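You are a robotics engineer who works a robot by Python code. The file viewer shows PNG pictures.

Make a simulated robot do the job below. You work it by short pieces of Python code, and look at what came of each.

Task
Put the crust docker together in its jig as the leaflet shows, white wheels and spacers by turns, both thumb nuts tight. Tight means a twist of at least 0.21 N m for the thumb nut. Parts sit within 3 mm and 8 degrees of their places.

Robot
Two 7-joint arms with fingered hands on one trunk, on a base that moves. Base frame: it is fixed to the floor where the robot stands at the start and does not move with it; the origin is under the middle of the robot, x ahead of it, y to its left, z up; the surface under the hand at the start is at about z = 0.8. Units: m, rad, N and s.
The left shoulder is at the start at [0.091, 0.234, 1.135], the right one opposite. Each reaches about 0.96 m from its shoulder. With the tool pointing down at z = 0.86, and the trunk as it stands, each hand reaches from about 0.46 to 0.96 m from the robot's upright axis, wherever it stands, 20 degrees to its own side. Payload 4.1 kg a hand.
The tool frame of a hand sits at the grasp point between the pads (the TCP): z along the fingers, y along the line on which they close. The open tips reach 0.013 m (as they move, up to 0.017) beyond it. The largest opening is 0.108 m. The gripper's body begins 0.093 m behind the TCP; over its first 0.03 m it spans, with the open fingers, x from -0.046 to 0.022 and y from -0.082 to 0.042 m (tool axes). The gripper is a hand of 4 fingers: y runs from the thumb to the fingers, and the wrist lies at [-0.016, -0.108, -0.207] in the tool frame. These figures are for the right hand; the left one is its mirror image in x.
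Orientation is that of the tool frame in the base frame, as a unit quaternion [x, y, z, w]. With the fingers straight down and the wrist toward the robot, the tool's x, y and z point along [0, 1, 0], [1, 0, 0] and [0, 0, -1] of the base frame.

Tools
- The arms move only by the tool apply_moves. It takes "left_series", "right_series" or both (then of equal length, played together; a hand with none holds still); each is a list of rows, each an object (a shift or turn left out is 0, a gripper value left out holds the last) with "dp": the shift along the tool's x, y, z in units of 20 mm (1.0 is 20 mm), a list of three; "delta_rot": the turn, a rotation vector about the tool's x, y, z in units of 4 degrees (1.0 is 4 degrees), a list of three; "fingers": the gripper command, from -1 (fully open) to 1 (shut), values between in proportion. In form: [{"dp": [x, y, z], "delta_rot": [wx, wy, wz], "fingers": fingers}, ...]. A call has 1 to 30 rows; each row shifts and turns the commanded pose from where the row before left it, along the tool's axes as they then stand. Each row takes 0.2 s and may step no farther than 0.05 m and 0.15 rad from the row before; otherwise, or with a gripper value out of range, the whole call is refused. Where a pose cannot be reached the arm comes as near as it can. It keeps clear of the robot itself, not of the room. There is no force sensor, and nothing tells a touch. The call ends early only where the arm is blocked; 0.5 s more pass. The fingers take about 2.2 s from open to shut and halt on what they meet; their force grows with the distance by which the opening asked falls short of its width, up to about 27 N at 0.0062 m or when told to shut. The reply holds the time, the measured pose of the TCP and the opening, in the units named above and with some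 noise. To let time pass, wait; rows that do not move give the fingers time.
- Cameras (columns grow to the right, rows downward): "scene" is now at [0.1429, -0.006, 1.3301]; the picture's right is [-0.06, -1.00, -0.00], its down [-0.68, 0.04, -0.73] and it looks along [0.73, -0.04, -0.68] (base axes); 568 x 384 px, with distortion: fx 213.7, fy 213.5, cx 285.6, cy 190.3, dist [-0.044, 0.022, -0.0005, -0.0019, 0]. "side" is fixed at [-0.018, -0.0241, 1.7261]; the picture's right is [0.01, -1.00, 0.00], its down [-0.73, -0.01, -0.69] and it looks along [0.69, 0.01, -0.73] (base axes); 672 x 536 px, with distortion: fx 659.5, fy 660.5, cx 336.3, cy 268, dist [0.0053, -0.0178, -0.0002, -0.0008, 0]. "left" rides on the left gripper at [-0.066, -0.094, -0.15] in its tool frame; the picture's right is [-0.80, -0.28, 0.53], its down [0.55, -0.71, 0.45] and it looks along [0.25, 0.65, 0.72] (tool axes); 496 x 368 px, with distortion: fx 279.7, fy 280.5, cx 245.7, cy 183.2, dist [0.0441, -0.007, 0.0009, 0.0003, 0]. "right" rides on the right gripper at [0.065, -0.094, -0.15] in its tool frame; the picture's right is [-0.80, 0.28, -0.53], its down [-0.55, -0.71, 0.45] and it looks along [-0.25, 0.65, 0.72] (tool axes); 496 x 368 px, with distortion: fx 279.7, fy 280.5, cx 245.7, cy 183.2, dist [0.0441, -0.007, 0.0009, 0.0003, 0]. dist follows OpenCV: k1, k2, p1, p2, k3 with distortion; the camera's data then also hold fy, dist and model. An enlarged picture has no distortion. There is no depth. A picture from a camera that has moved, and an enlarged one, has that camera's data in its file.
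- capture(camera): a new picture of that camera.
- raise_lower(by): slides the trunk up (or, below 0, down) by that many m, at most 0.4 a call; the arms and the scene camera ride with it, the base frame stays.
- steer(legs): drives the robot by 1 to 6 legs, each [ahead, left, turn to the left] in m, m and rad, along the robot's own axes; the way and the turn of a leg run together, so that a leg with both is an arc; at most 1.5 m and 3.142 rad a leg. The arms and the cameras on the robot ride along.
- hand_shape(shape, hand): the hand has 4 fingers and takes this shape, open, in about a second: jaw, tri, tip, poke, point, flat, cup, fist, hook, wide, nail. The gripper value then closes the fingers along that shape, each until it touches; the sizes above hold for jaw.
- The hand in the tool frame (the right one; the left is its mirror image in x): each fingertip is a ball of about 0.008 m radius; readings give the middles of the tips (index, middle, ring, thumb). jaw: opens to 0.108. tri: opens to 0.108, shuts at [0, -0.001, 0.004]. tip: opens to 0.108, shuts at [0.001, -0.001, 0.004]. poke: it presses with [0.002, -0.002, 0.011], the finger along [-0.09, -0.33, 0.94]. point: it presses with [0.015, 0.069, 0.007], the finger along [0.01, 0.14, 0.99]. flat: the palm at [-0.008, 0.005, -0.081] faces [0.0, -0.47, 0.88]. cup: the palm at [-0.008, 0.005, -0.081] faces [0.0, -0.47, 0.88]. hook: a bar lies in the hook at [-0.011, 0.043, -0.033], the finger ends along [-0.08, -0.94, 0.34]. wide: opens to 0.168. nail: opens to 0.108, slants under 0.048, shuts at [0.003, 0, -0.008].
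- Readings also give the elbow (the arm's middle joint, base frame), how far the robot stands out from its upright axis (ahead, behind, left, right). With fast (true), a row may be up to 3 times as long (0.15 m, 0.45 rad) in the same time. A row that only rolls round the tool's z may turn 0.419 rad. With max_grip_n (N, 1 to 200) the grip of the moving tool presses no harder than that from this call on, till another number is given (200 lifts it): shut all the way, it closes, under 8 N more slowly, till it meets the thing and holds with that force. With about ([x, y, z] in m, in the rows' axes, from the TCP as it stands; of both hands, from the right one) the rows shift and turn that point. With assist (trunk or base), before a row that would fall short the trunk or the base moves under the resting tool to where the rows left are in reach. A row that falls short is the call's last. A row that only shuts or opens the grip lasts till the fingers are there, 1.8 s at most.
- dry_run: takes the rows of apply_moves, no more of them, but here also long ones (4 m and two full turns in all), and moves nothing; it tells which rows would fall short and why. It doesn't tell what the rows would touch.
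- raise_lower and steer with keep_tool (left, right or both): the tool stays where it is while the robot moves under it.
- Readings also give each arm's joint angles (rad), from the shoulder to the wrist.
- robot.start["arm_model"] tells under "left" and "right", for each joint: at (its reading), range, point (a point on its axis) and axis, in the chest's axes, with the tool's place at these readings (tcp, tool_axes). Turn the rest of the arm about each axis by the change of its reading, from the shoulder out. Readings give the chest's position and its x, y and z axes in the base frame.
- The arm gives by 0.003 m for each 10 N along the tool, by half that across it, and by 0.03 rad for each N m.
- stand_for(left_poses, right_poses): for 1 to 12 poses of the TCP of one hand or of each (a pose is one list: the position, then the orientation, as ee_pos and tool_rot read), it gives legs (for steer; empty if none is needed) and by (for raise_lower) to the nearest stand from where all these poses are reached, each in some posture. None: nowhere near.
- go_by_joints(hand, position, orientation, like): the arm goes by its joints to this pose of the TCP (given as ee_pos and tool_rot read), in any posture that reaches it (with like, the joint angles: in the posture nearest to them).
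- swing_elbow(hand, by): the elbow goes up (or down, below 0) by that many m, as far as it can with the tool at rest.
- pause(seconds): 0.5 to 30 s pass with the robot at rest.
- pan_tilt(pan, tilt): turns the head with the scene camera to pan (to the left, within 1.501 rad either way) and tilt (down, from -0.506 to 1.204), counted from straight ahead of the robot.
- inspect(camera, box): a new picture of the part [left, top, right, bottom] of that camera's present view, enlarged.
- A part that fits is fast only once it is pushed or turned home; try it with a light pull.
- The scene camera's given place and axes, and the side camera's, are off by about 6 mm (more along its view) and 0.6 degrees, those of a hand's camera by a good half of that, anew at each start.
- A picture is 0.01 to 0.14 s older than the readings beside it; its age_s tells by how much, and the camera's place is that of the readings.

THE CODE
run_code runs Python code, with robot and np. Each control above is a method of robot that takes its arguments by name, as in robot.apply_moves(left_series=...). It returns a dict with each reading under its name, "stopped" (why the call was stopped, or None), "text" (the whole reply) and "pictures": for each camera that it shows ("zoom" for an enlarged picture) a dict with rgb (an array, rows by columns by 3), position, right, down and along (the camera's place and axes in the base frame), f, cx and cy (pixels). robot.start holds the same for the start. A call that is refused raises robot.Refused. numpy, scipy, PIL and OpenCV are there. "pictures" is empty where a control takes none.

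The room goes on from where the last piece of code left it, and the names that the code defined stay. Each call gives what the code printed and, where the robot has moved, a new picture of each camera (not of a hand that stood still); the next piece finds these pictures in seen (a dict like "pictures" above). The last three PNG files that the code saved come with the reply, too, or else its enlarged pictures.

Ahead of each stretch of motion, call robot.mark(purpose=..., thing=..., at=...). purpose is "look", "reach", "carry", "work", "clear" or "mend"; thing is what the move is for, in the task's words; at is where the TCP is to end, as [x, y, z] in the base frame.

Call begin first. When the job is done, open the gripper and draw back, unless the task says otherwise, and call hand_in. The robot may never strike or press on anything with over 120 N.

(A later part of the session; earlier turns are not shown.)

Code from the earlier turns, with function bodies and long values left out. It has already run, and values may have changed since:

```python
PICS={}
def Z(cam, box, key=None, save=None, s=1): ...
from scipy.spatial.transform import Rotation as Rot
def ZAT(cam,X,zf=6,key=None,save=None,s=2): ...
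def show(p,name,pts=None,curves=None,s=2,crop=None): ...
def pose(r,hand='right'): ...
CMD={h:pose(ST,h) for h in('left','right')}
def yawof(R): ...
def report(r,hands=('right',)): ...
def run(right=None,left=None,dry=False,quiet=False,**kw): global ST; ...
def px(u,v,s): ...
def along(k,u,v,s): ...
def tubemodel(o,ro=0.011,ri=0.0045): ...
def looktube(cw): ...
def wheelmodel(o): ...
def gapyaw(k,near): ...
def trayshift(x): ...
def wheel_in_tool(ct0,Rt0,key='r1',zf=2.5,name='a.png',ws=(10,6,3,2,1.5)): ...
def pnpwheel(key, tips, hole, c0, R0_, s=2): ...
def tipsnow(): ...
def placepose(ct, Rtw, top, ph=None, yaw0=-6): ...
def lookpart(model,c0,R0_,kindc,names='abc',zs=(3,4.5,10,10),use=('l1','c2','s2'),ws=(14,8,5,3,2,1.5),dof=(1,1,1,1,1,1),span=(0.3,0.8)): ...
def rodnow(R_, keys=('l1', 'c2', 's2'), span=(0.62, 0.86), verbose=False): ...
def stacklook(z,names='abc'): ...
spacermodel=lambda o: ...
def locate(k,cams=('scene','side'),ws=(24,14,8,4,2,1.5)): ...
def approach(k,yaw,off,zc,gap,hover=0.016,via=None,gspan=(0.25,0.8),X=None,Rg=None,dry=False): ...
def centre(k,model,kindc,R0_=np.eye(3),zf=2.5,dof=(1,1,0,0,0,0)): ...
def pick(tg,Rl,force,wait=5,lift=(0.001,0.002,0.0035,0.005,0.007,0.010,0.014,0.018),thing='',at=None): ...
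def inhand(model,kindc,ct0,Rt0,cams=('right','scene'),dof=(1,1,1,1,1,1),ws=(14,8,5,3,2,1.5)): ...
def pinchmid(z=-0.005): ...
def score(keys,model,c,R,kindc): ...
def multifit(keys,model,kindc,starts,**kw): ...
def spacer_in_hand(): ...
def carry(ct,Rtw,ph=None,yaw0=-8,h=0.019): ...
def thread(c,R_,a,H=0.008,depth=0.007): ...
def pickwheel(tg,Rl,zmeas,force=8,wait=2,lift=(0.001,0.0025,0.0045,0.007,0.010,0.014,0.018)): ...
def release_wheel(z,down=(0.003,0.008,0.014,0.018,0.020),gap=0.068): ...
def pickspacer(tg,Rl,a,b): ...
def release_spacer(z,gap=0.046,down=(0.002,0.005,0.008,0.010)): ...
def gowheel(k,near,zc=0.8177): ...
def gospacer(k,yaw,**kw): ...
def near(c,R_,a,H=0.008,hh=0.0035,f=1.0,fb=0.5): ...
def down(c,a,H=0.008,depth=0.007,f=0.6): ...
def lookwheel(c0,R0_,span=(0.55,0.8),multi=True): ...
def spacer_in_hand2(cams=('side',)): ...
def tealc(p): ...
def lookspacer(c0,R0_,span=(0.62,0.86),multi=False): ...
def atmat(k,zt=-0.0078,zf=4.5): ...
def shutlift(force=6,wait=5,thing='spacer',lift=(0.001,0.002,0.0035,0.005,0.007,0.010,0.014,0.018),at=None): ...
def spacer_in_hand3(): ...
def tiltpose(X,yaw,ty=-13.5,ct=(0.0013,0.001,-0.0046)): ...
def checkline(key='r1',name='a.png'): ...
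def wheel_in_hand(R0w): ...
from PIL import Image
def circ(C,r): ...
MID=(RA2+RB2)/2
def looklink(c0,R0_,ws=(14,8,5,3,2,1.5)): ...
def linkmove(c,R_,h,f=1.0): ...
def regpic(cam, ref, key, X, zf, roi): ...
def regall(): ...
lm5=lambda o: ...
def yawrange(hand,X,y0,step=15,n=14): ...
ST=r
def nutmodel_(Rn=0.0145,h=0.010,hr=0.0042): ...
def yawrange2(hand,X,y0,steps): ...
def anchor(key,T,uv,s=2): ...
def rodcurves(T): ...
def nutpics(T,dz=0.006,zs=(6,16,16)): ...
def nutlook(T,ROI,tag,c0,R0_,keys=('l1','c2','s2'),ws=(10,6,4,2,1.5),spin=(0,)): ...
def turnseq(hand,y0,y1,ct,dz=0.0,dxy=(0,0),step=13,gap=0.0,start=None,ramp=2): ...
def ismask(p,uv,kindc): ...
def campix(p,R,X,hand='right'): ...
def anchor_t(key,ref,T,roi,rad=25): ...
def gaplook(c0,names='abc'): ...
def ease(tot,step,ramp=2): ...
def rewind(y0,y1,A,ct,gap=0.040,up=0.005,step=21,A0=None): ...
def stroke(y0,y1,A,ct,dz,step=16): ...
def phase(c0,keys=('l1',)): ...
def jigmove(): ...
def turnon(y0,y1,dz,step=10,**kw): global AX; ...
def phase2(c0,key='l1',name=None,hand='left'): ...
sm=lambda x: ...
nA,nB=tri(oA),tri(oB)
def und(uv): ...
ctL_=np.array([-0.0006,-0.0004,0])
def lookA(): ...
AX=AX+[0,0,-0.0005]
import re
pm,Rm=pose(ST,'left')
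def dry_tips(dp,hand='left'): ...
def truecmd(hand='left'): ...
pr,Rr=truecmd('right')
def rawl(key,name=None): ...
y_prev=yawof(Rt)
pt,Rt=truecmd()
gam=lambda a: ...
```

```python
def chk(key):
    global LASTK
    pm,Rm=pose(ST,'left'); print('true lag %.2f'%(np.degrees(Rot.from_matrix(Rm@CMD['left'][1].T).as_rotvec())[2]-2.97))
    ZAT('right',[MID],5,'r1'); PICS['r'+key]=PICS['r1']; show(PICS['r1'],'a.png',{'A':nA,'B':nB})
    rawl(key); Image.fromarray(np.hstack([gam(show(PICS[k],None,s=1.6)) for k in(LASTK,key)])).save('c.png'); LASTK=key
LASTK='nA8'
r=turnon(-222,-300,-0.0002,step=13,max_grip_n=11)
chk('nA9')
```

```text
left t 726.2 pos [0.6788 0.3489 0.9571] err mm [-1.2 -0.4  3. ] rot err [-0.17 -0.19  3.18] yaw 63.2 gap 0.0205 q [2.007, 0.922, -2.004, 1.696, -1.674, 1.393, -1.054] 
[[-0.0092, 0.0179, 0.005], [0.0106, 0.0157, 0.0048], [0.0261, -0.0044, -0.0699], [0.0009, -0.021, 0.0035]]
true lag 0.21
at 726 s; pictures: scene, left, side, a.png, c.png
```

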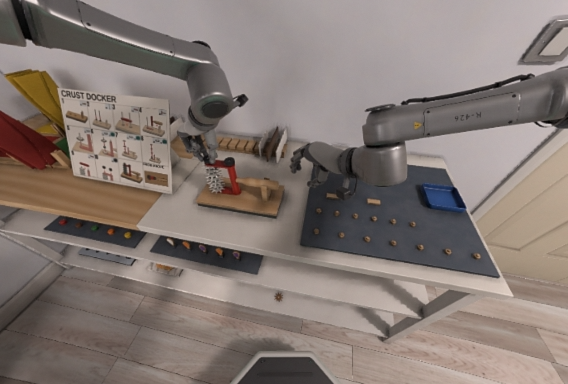

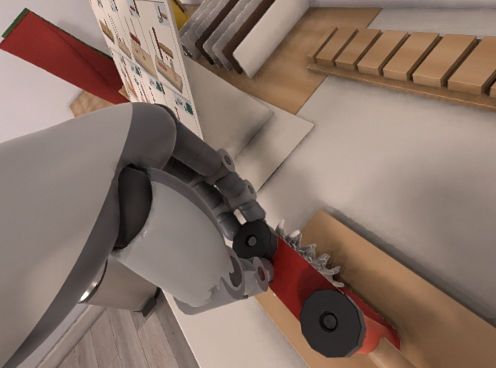

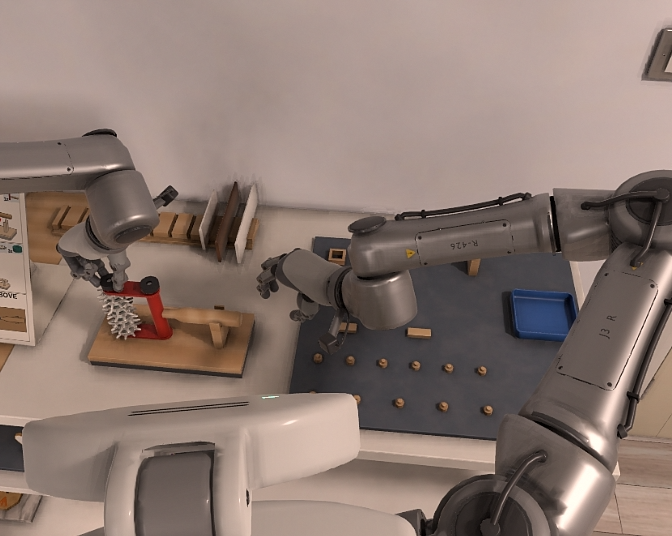

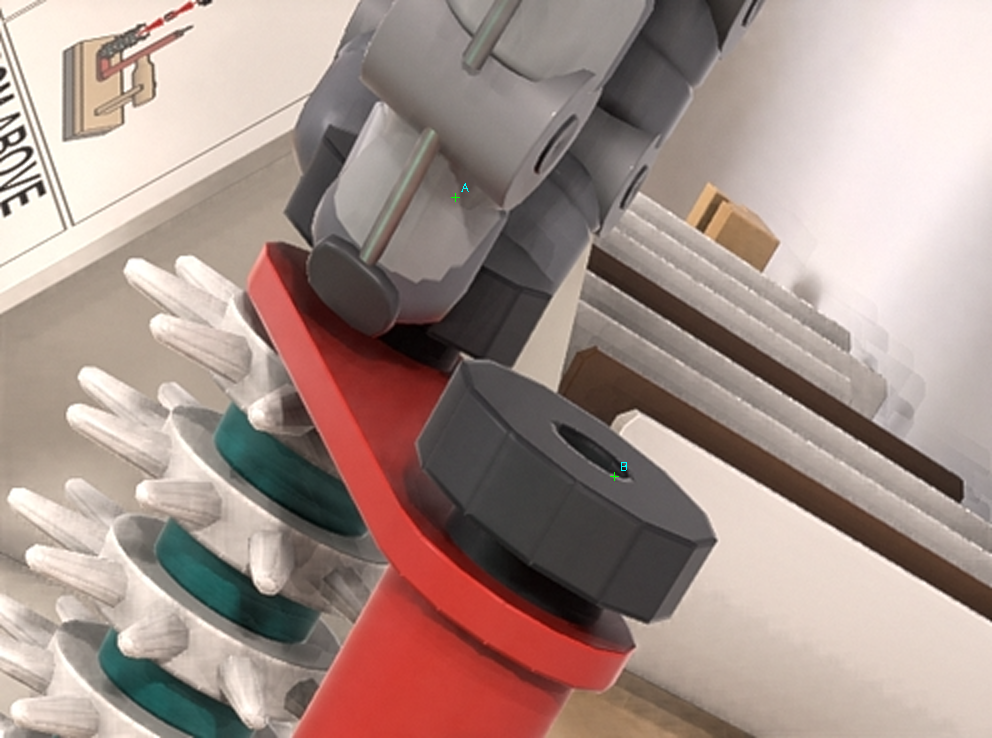

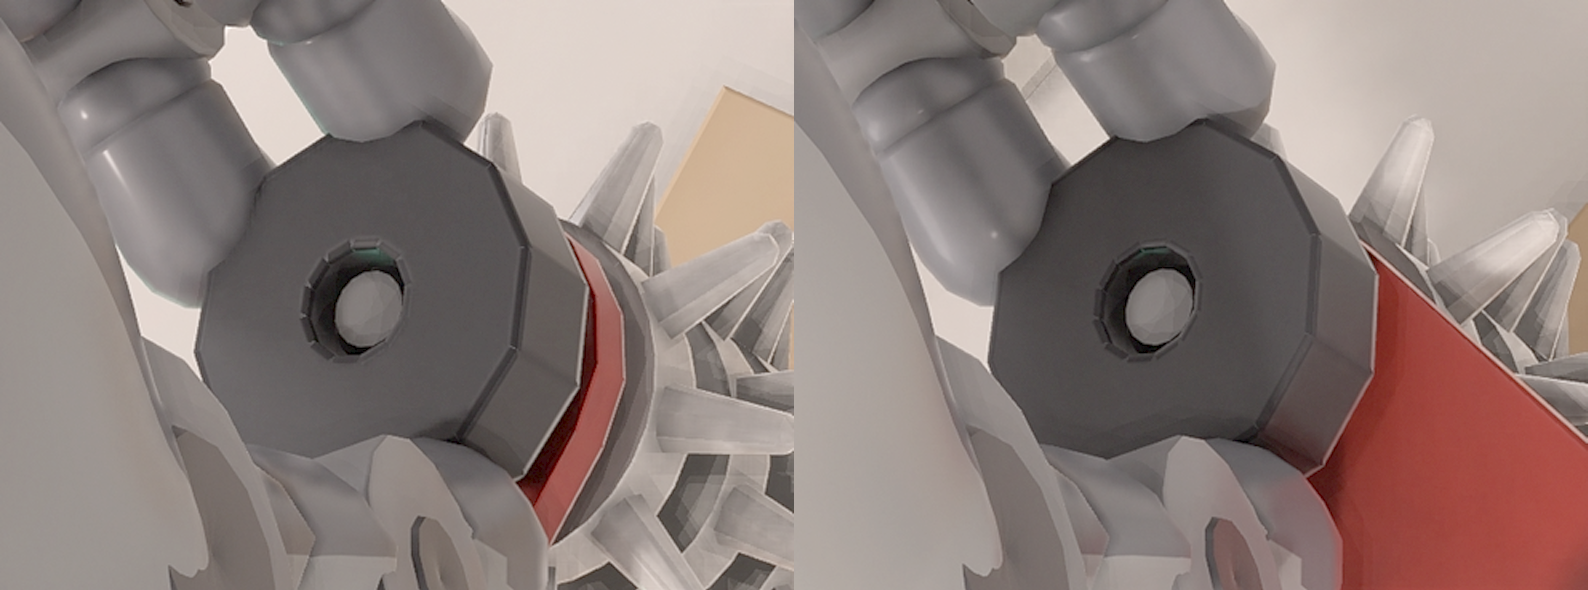

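```python
r=turnon(-300,-312,0.0,step=7)
chk('nA10')
```

```text
left t 727.5 pos [0.677  0.3493 0.9571] err mm [-3.1 -0.   3. ] rot err [-0.26 -0.02  3.1 ] yaw 51.1 gap 0.02 q [2.007, 0.981, -1.991, 1.765, -1.751, 1.295, -1.197] 
[[-0.0092, 0.0179, 0.005], [0.0106, 0.0157, 0.0048], [0.0261, -0.0044, -0.0699], [0.0009, -0.021, 0.0035]]
true lag 0.13
at 728 s; pictures: scene, left, side, a.png, c.png
```

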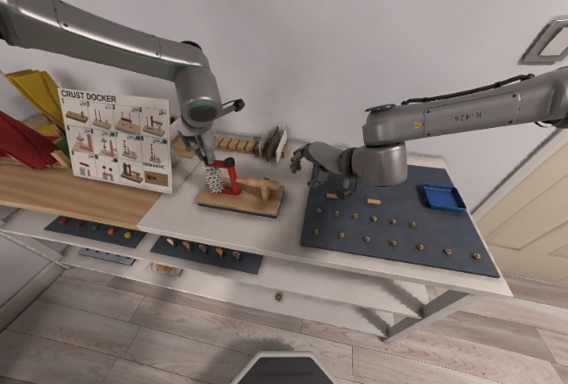

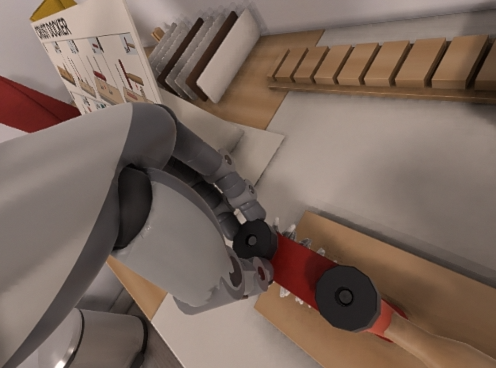

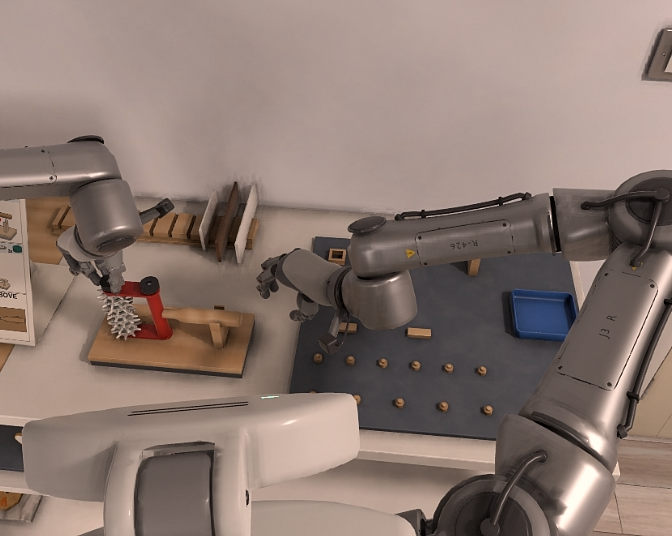

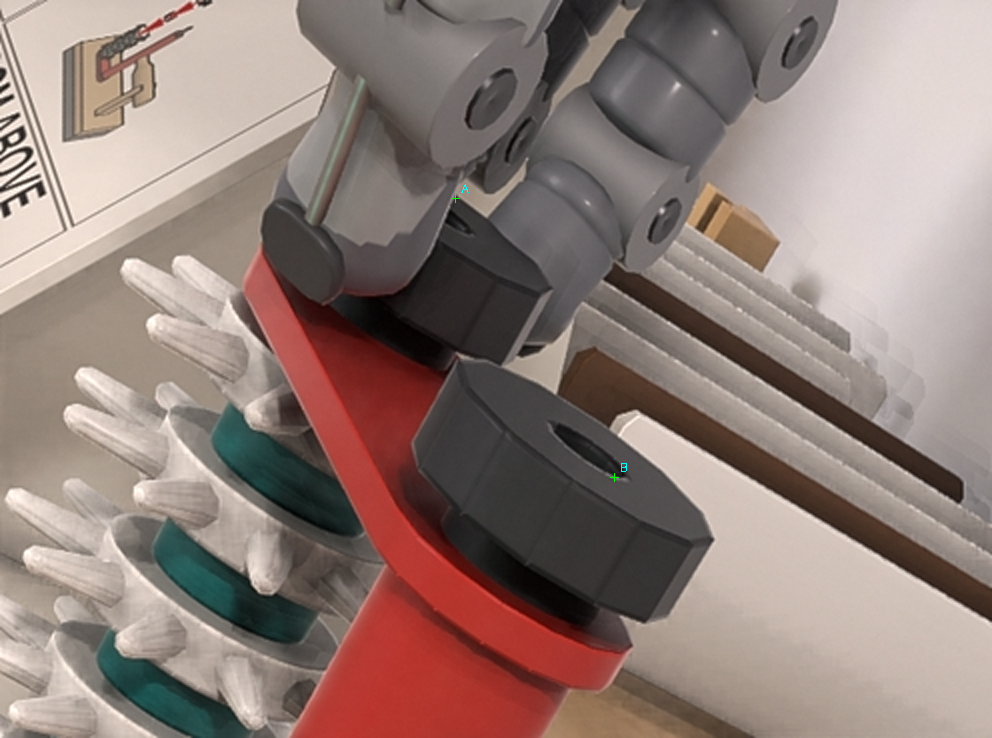

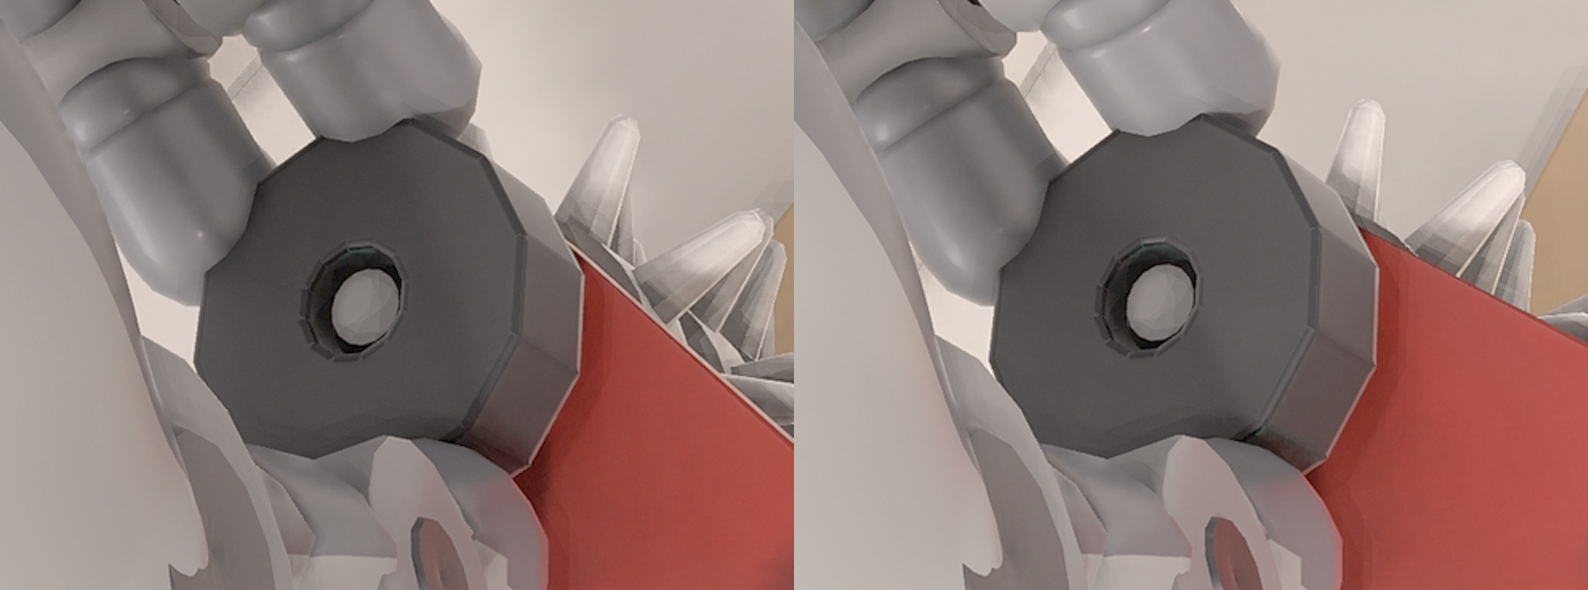

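```python
r=turnon(-312,-362,0.0,step=10,max_grip_n=13)
chk('nA11')
```

```text
left t 729.4 pos [0.6806 0.3509 0.9568] err mm [-0.1  1.7  2.7] rot err [-0.16  0.    3.13] yaw 1.1 gap 0.0208 q [1.944, 1.223, -1.965, 1.843, -1.773, 0.771, -2.084] 
[[-0.01, 0.0181, 0.0041], [0.0091, 0.0163, 0.0038], [0.0261, -0.0044, -0.0699], [0.0009, -0.021, 0.0035]]
true lag 0.16
at 729 s; pictures: scene, left, side, a.png, c.png
```

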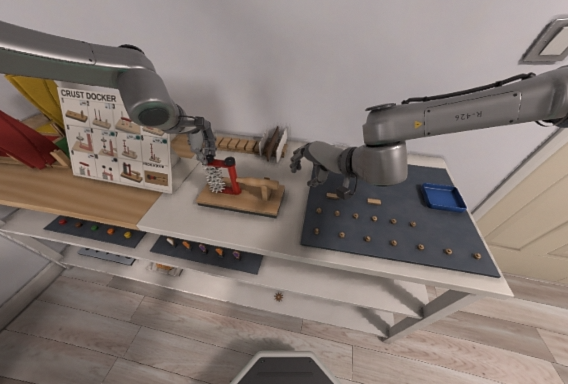

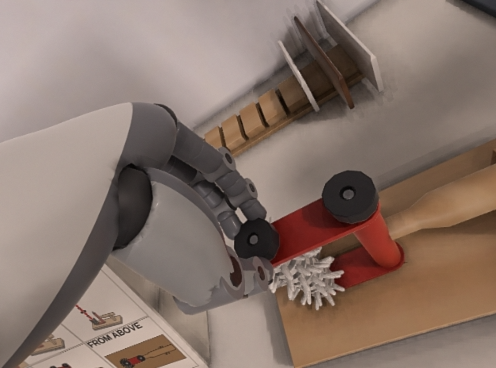

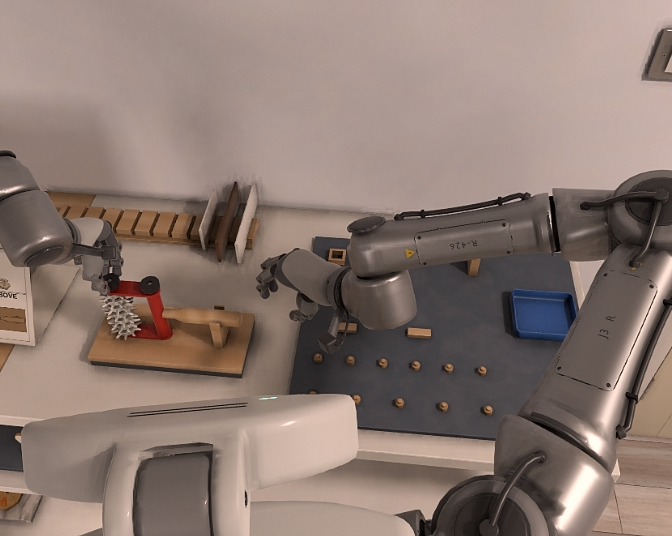

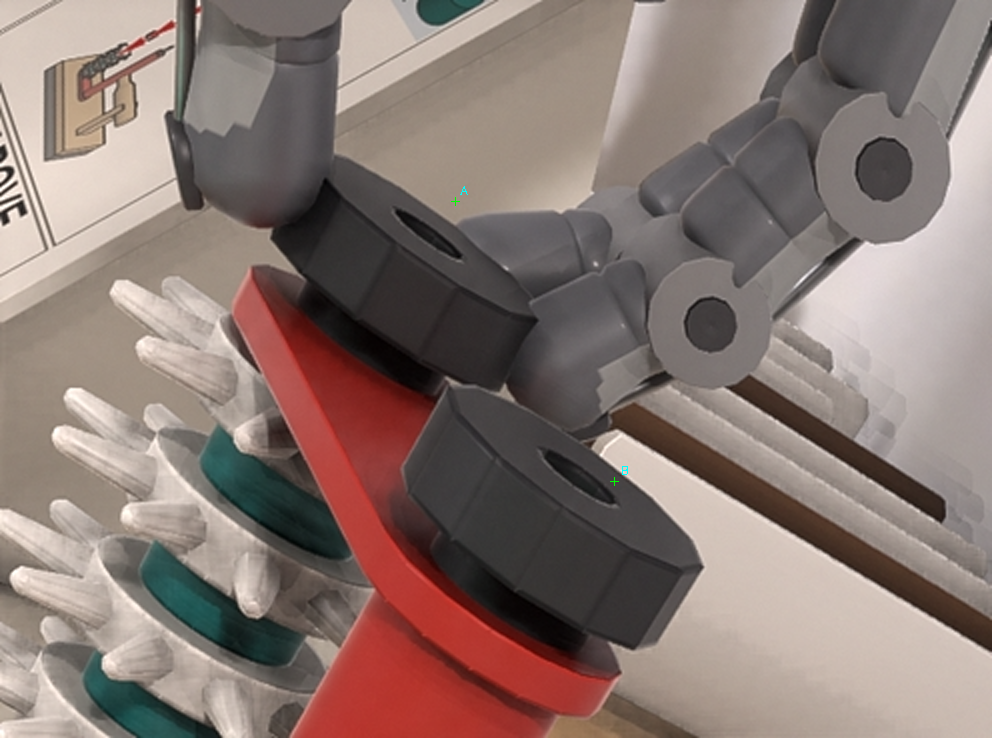

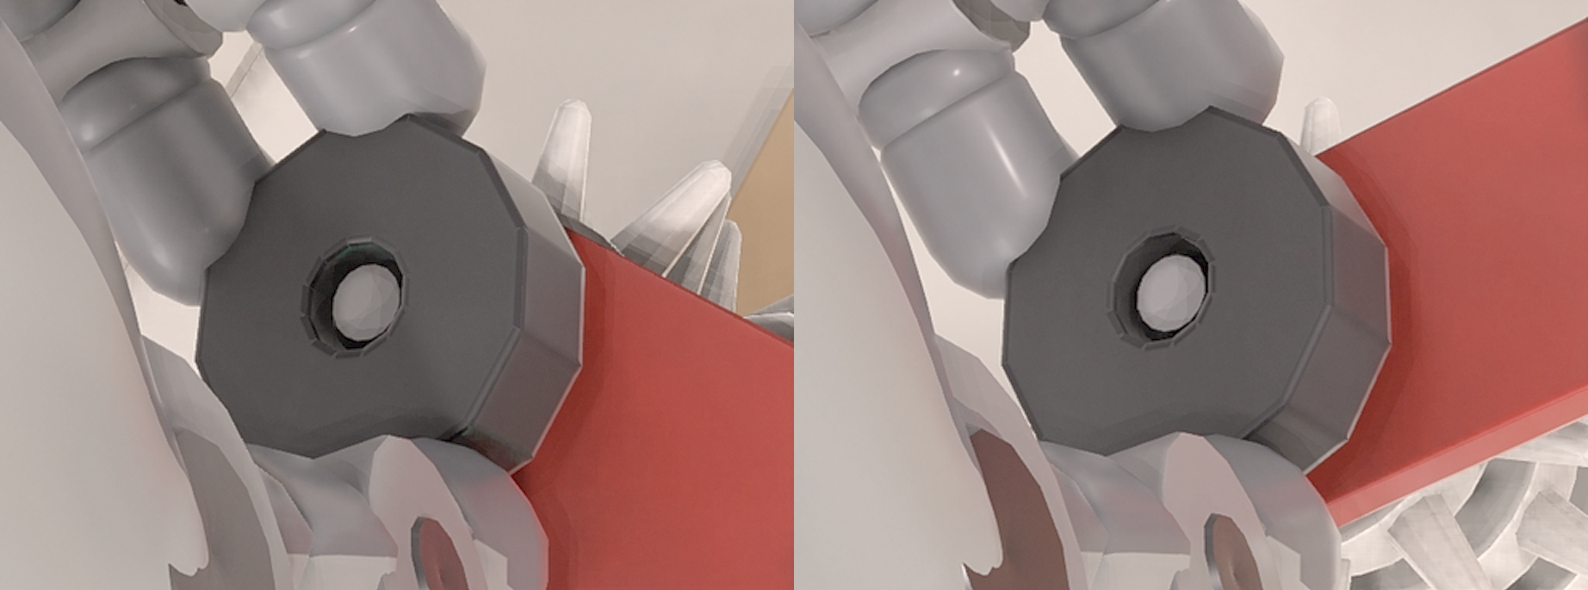

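```python
ZAT('left',[nB],6,'tB'); ZAT('left',[nA+[0,0,-0.003]],6,'tA'); ZAT('side',[MID],10,'s2')
Image.fromarray(np.hstack([gam(show(PICS[k],None,s=1.6)) for k in('tA','tB')])).save('a.png')
Image.fromarray(gam(show(PICS['s2'],None))).save('b.png')
ZAT('scene',[MID],10,'c2'); Image.fromarray(gam(show(PICS['c2'],None))).save('c.png')
```

```text
at 729 s; pictures: a.png, b.png, c.png
```

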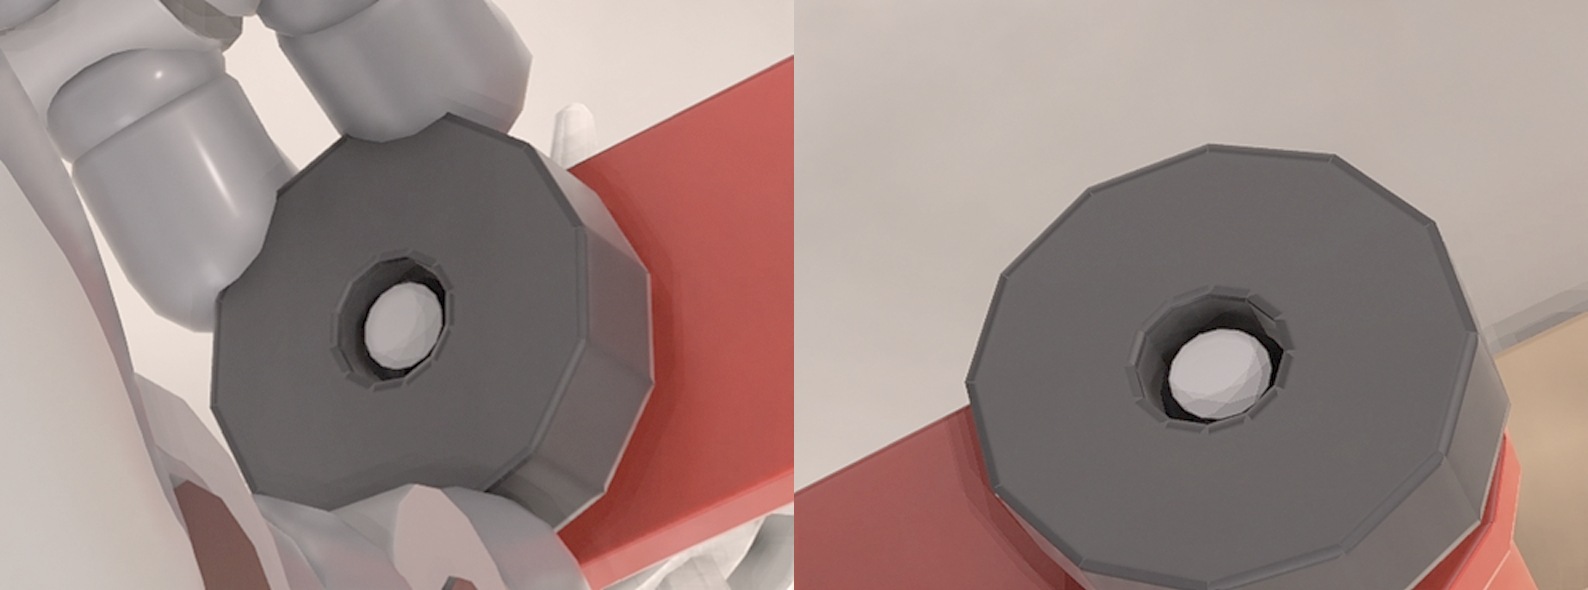

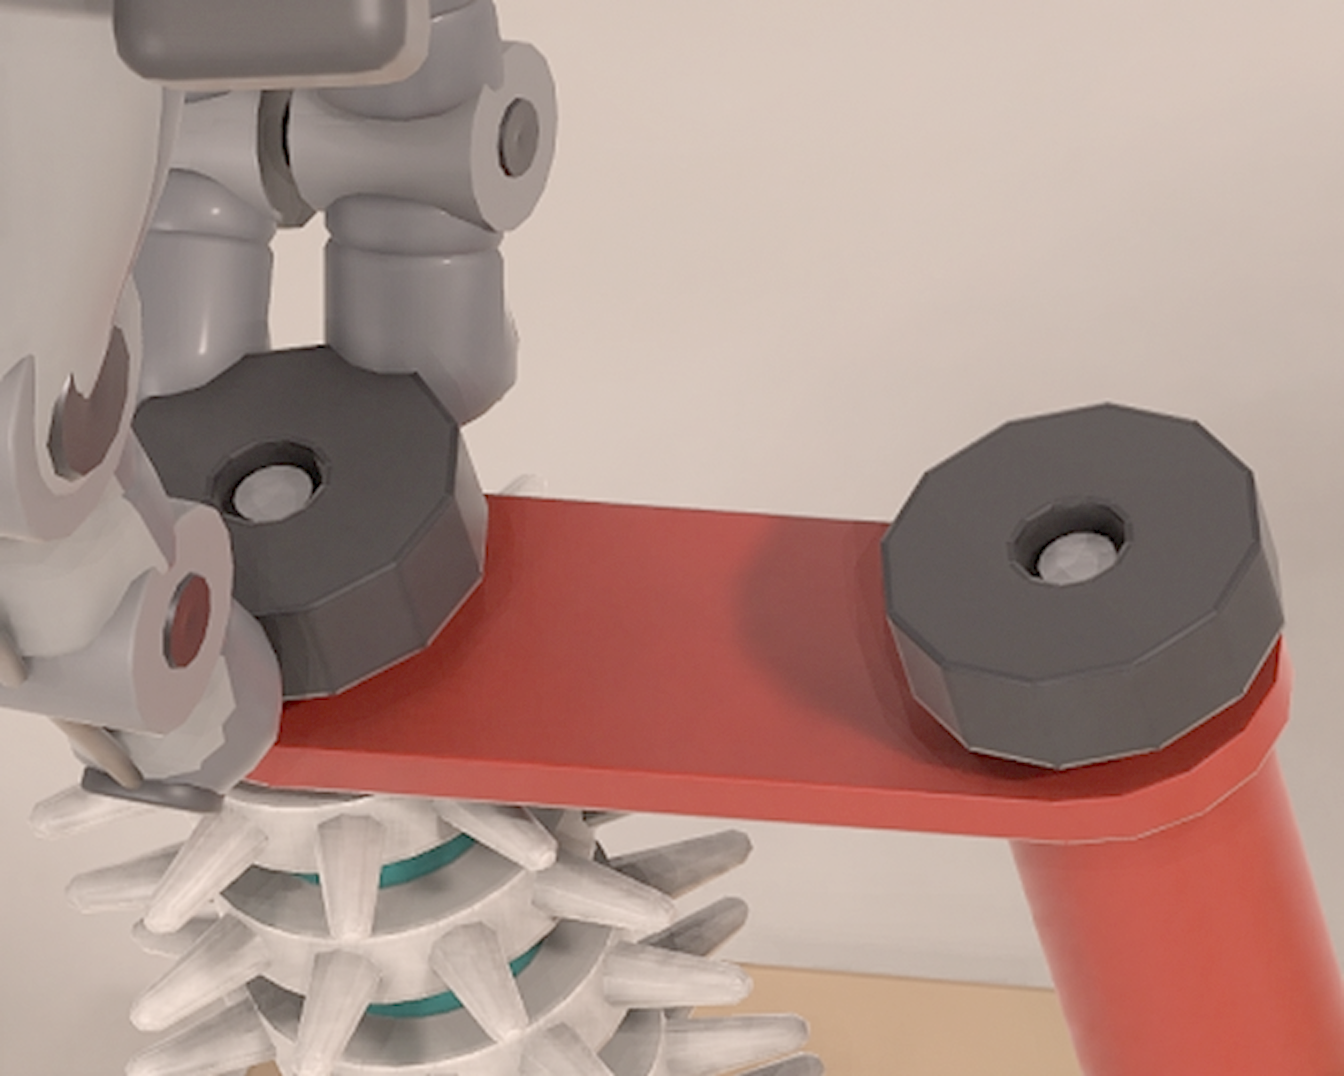

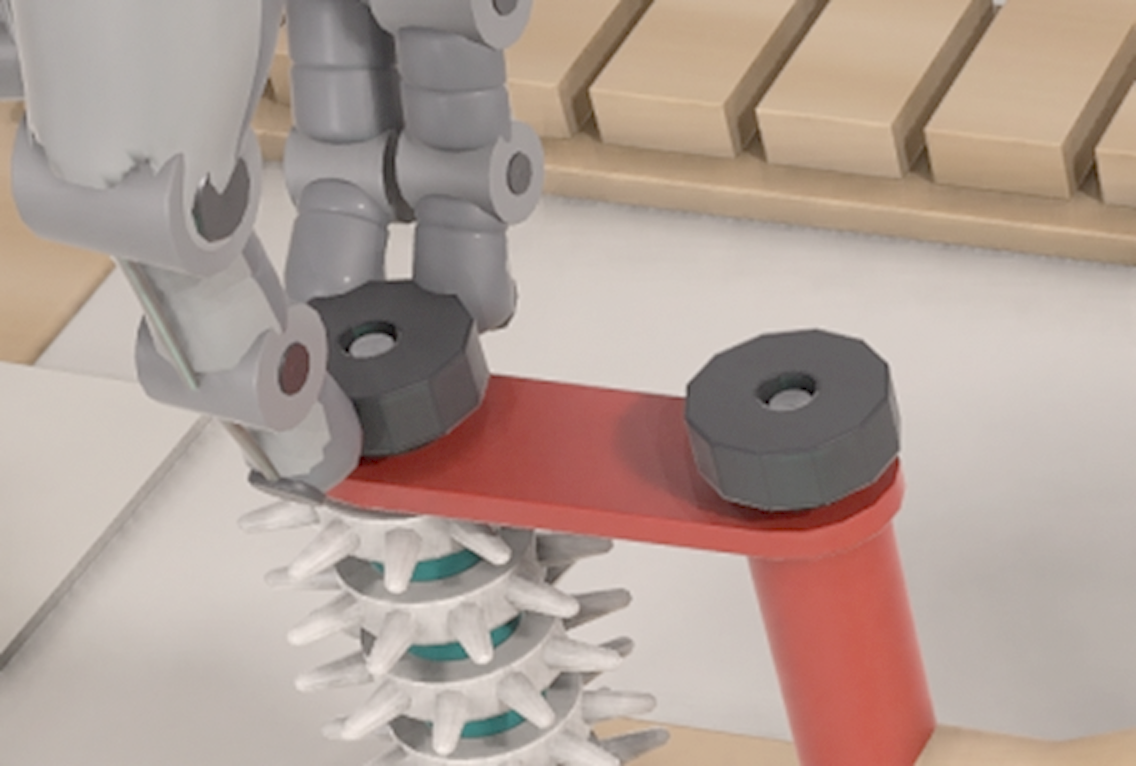

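```python
r=turnon(-362,-382,0.0,step=7)
chk('nA12')
```

```text
left t 730.9 pos [0.6801 0.3511 0.9563] err mm [-0.8  2.1  2.2] rot err [-0.47 -0.32  3.29] yaw -18.7 gap 0.0208 q [1.848, 1.292, -1.932, 1.78, -1.484, 0.592, -2.721] 
[[-0.0102, 0.018, 0.0041], [0.0092, 0.0149, 0.0044], [0.0261, -0.0044, -0.0699], [0.0009, -0.021, 0.0035]]
true lag 0.32
at 731 s; pictures: scene, left, side, a.png, c.png
```

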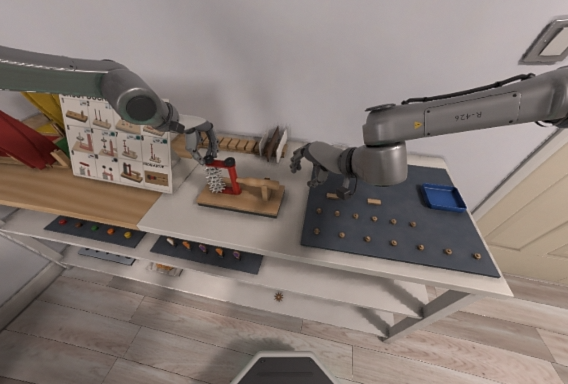

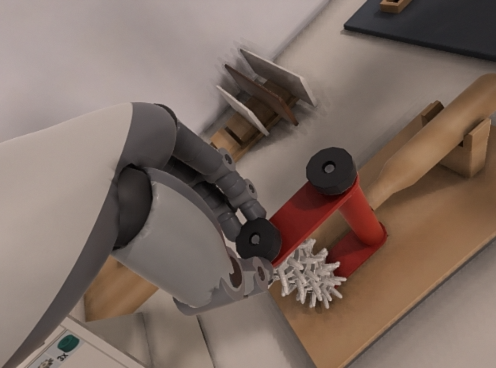

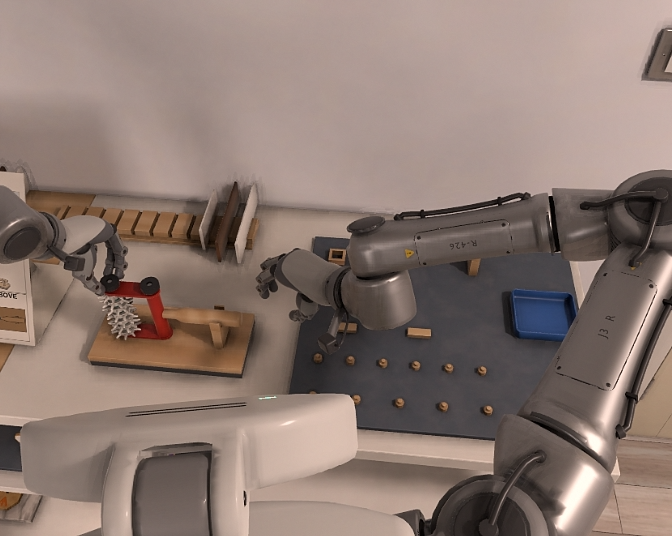

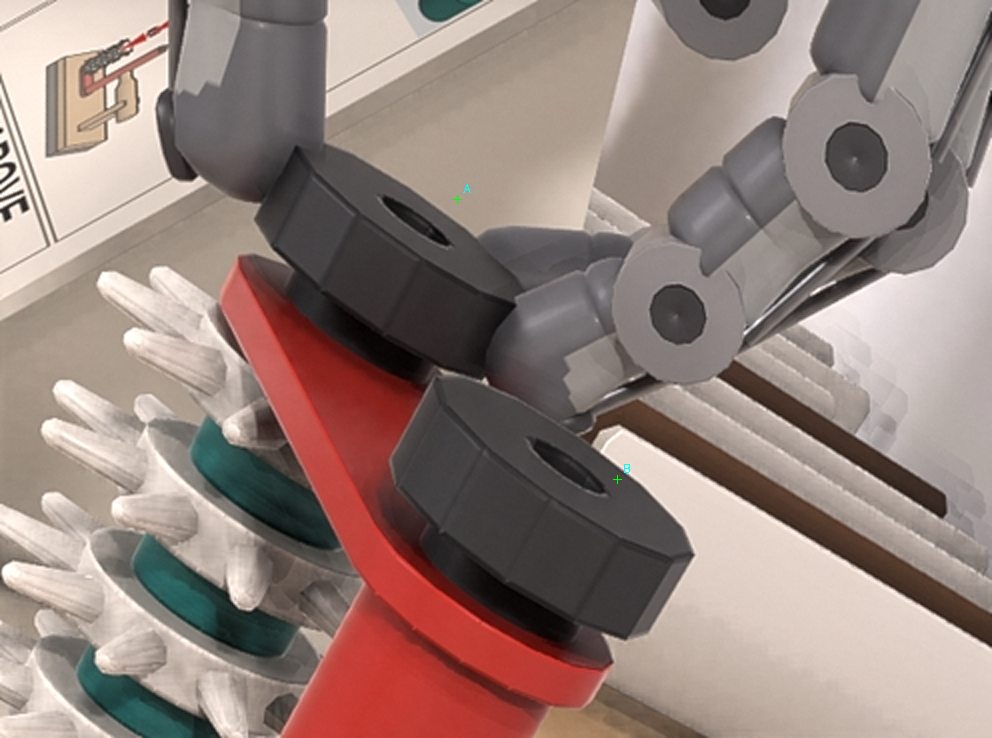

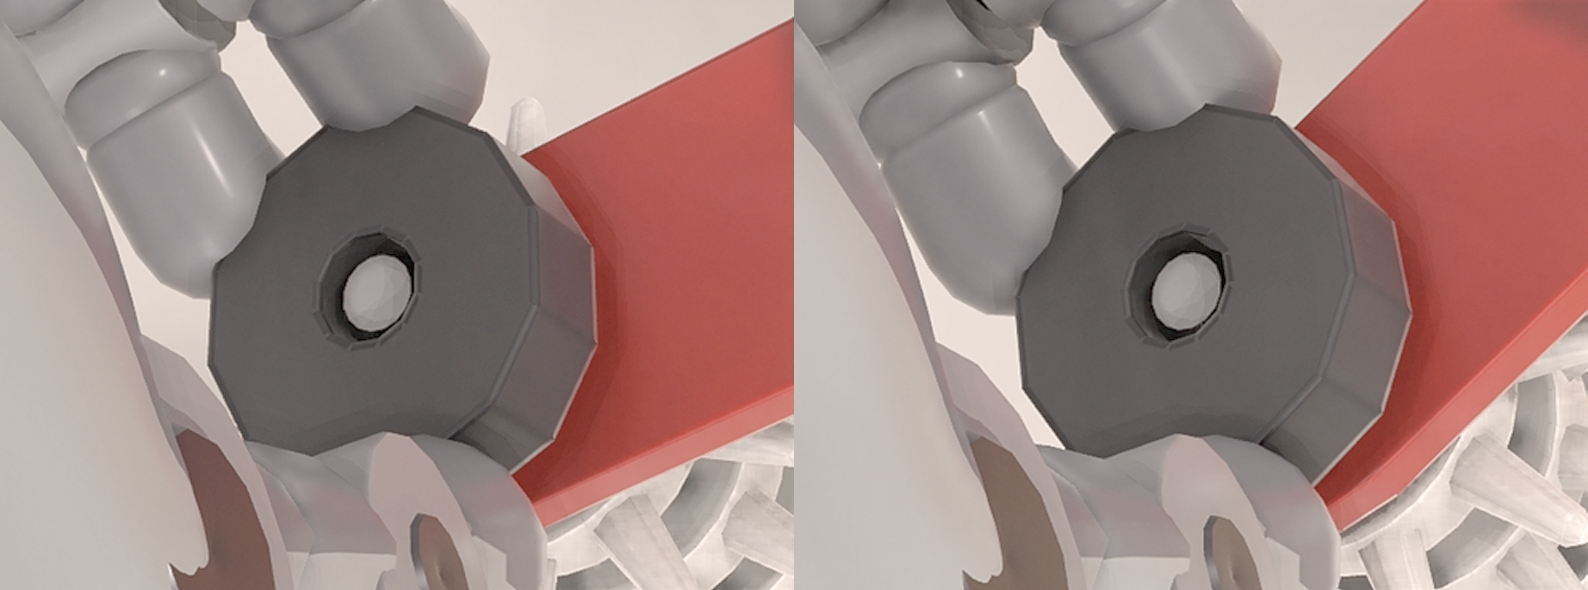

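```python
robot.mark(purpose='work',thing='thumb nut on the wheel rod',at=[0.679,0.3485,0.9565])
rows=rewind(-382,-172,AX,ctL_)+stroke(-172,-172,AX,ctL_,0.0)[:1]
r=run(left=rows,max_grip_n=18); print(r['left_fingertips'])
chk('nA13')
```

```text
left t 736.2 pos [0.6807 0.3482 0.9555] err mm [0.7 0.2 1.4] rot err [-0.41  0.05  3.03] yaw -169.0 gap 0.0242 q [1.754, 0.771, -2.026, 0.969, -0.668, 1.841, 0.415] 
[[-0.0082, 0.0179, 0.0037], [0.0089, 0.0171, 0.0038], [0.0269, -0.0083, -0.0597], [0.0011, -0.0238, 0.003]]
true lag 0.06
at 736 s; pictures: scene, left, side, a.png, c.png
```

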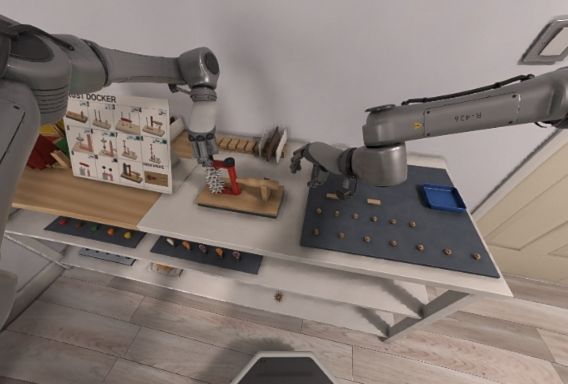

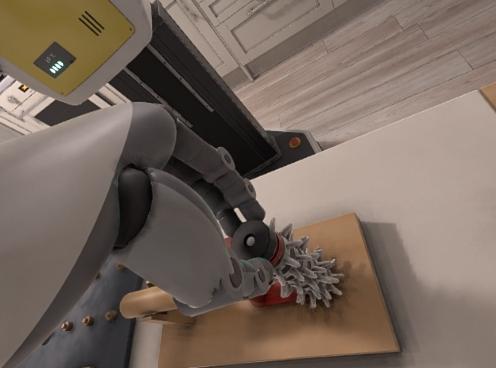

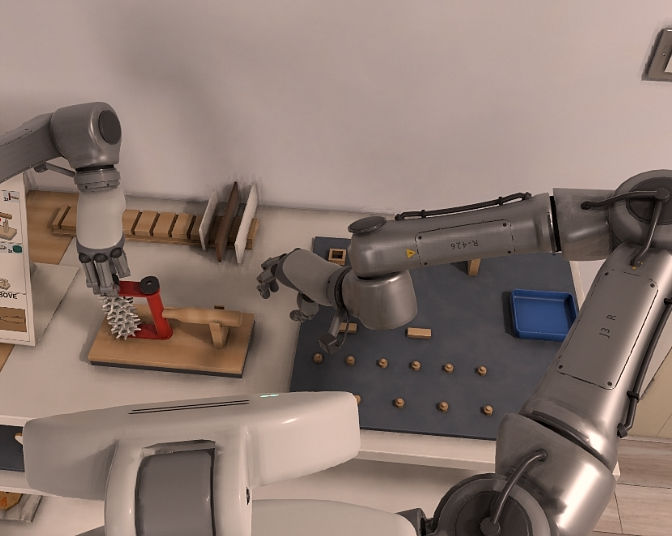

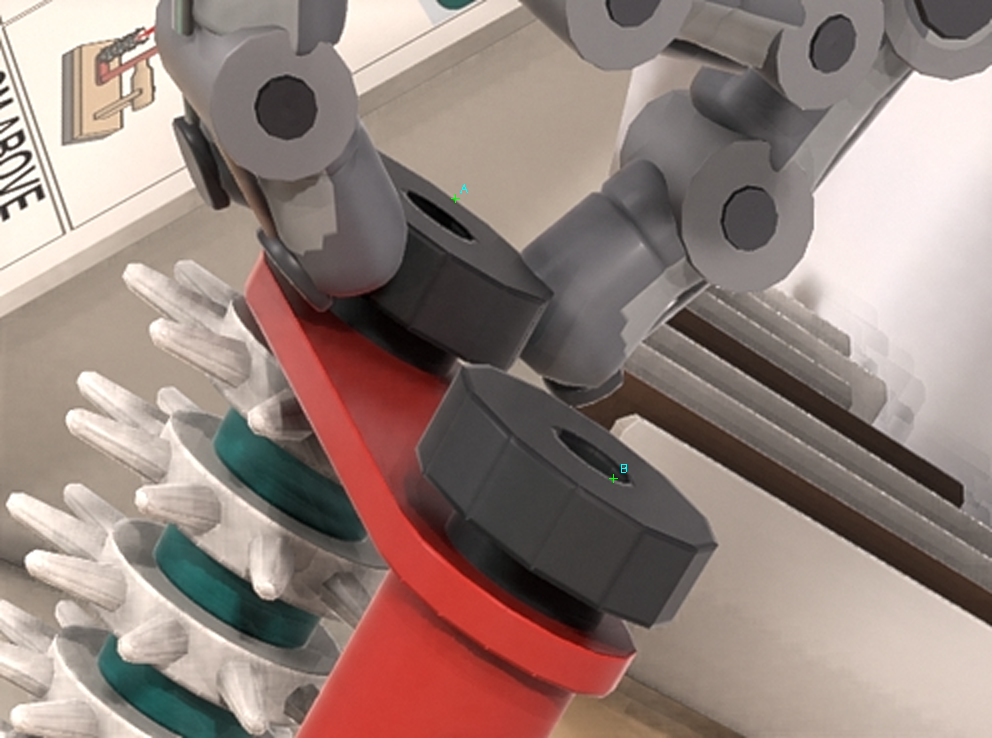

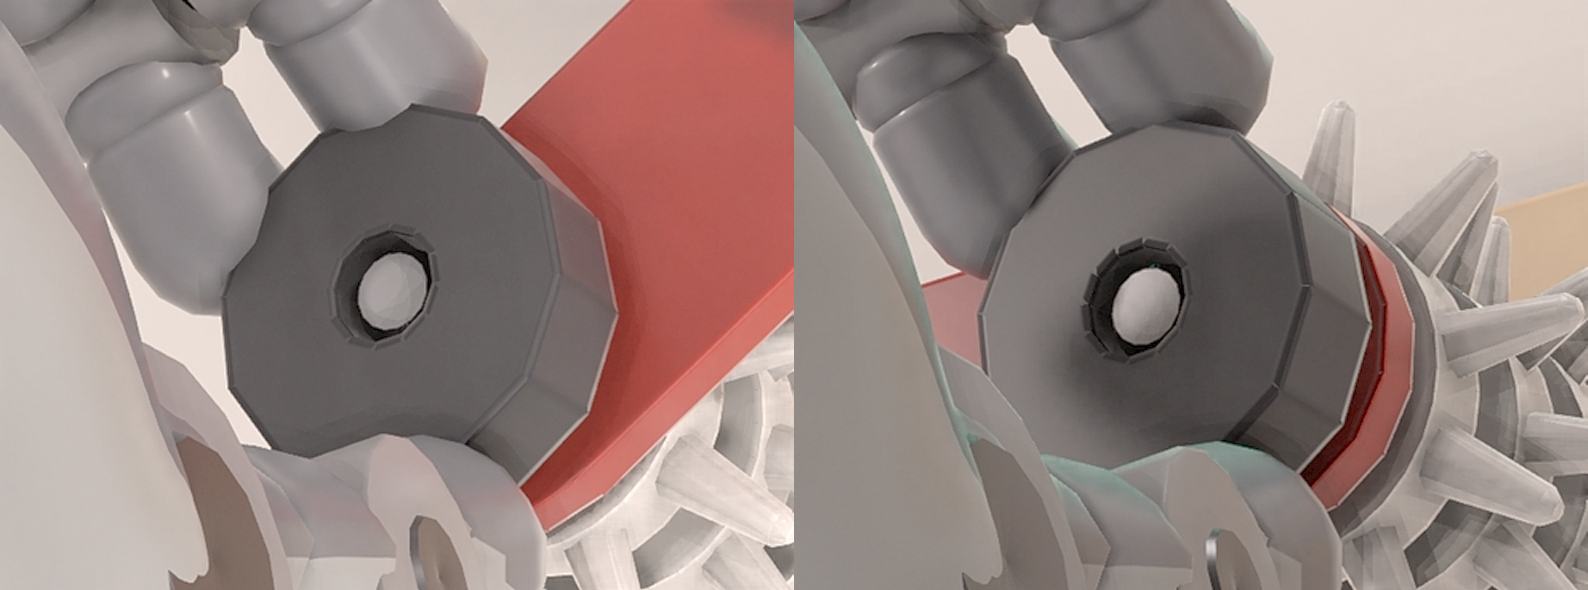

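```python
p0,R0_=CMD['left']
r=run(left=[(p0,R0_,0.0)]+stroke(-172,-185,AX,ctL_,0.0,step=5)[1:],max_grip_n=18); print(r['left_fingertips'])
chk('nA14')
```

```text
left t 738.2 pos [0.681  0.348  0.9552] err mm [ 1.2 -0.1  1.1] rot err [-0.08  0.08  3.22] yaw 178.2 gap 0.021 q [1.796, 0.735, -2.07, 0.977, -0.745, 1.871, 0.222] 
[[-0.0095, 0.0167, 0.0037], [0.01, 0.0167, 0.0041], [0.0278, -0.005, -0.0708], [0.0012, -0.0204, 0.003]]
true lag 0.25
at 738 s; pictures: scene, left, side, a.png, c.png
```

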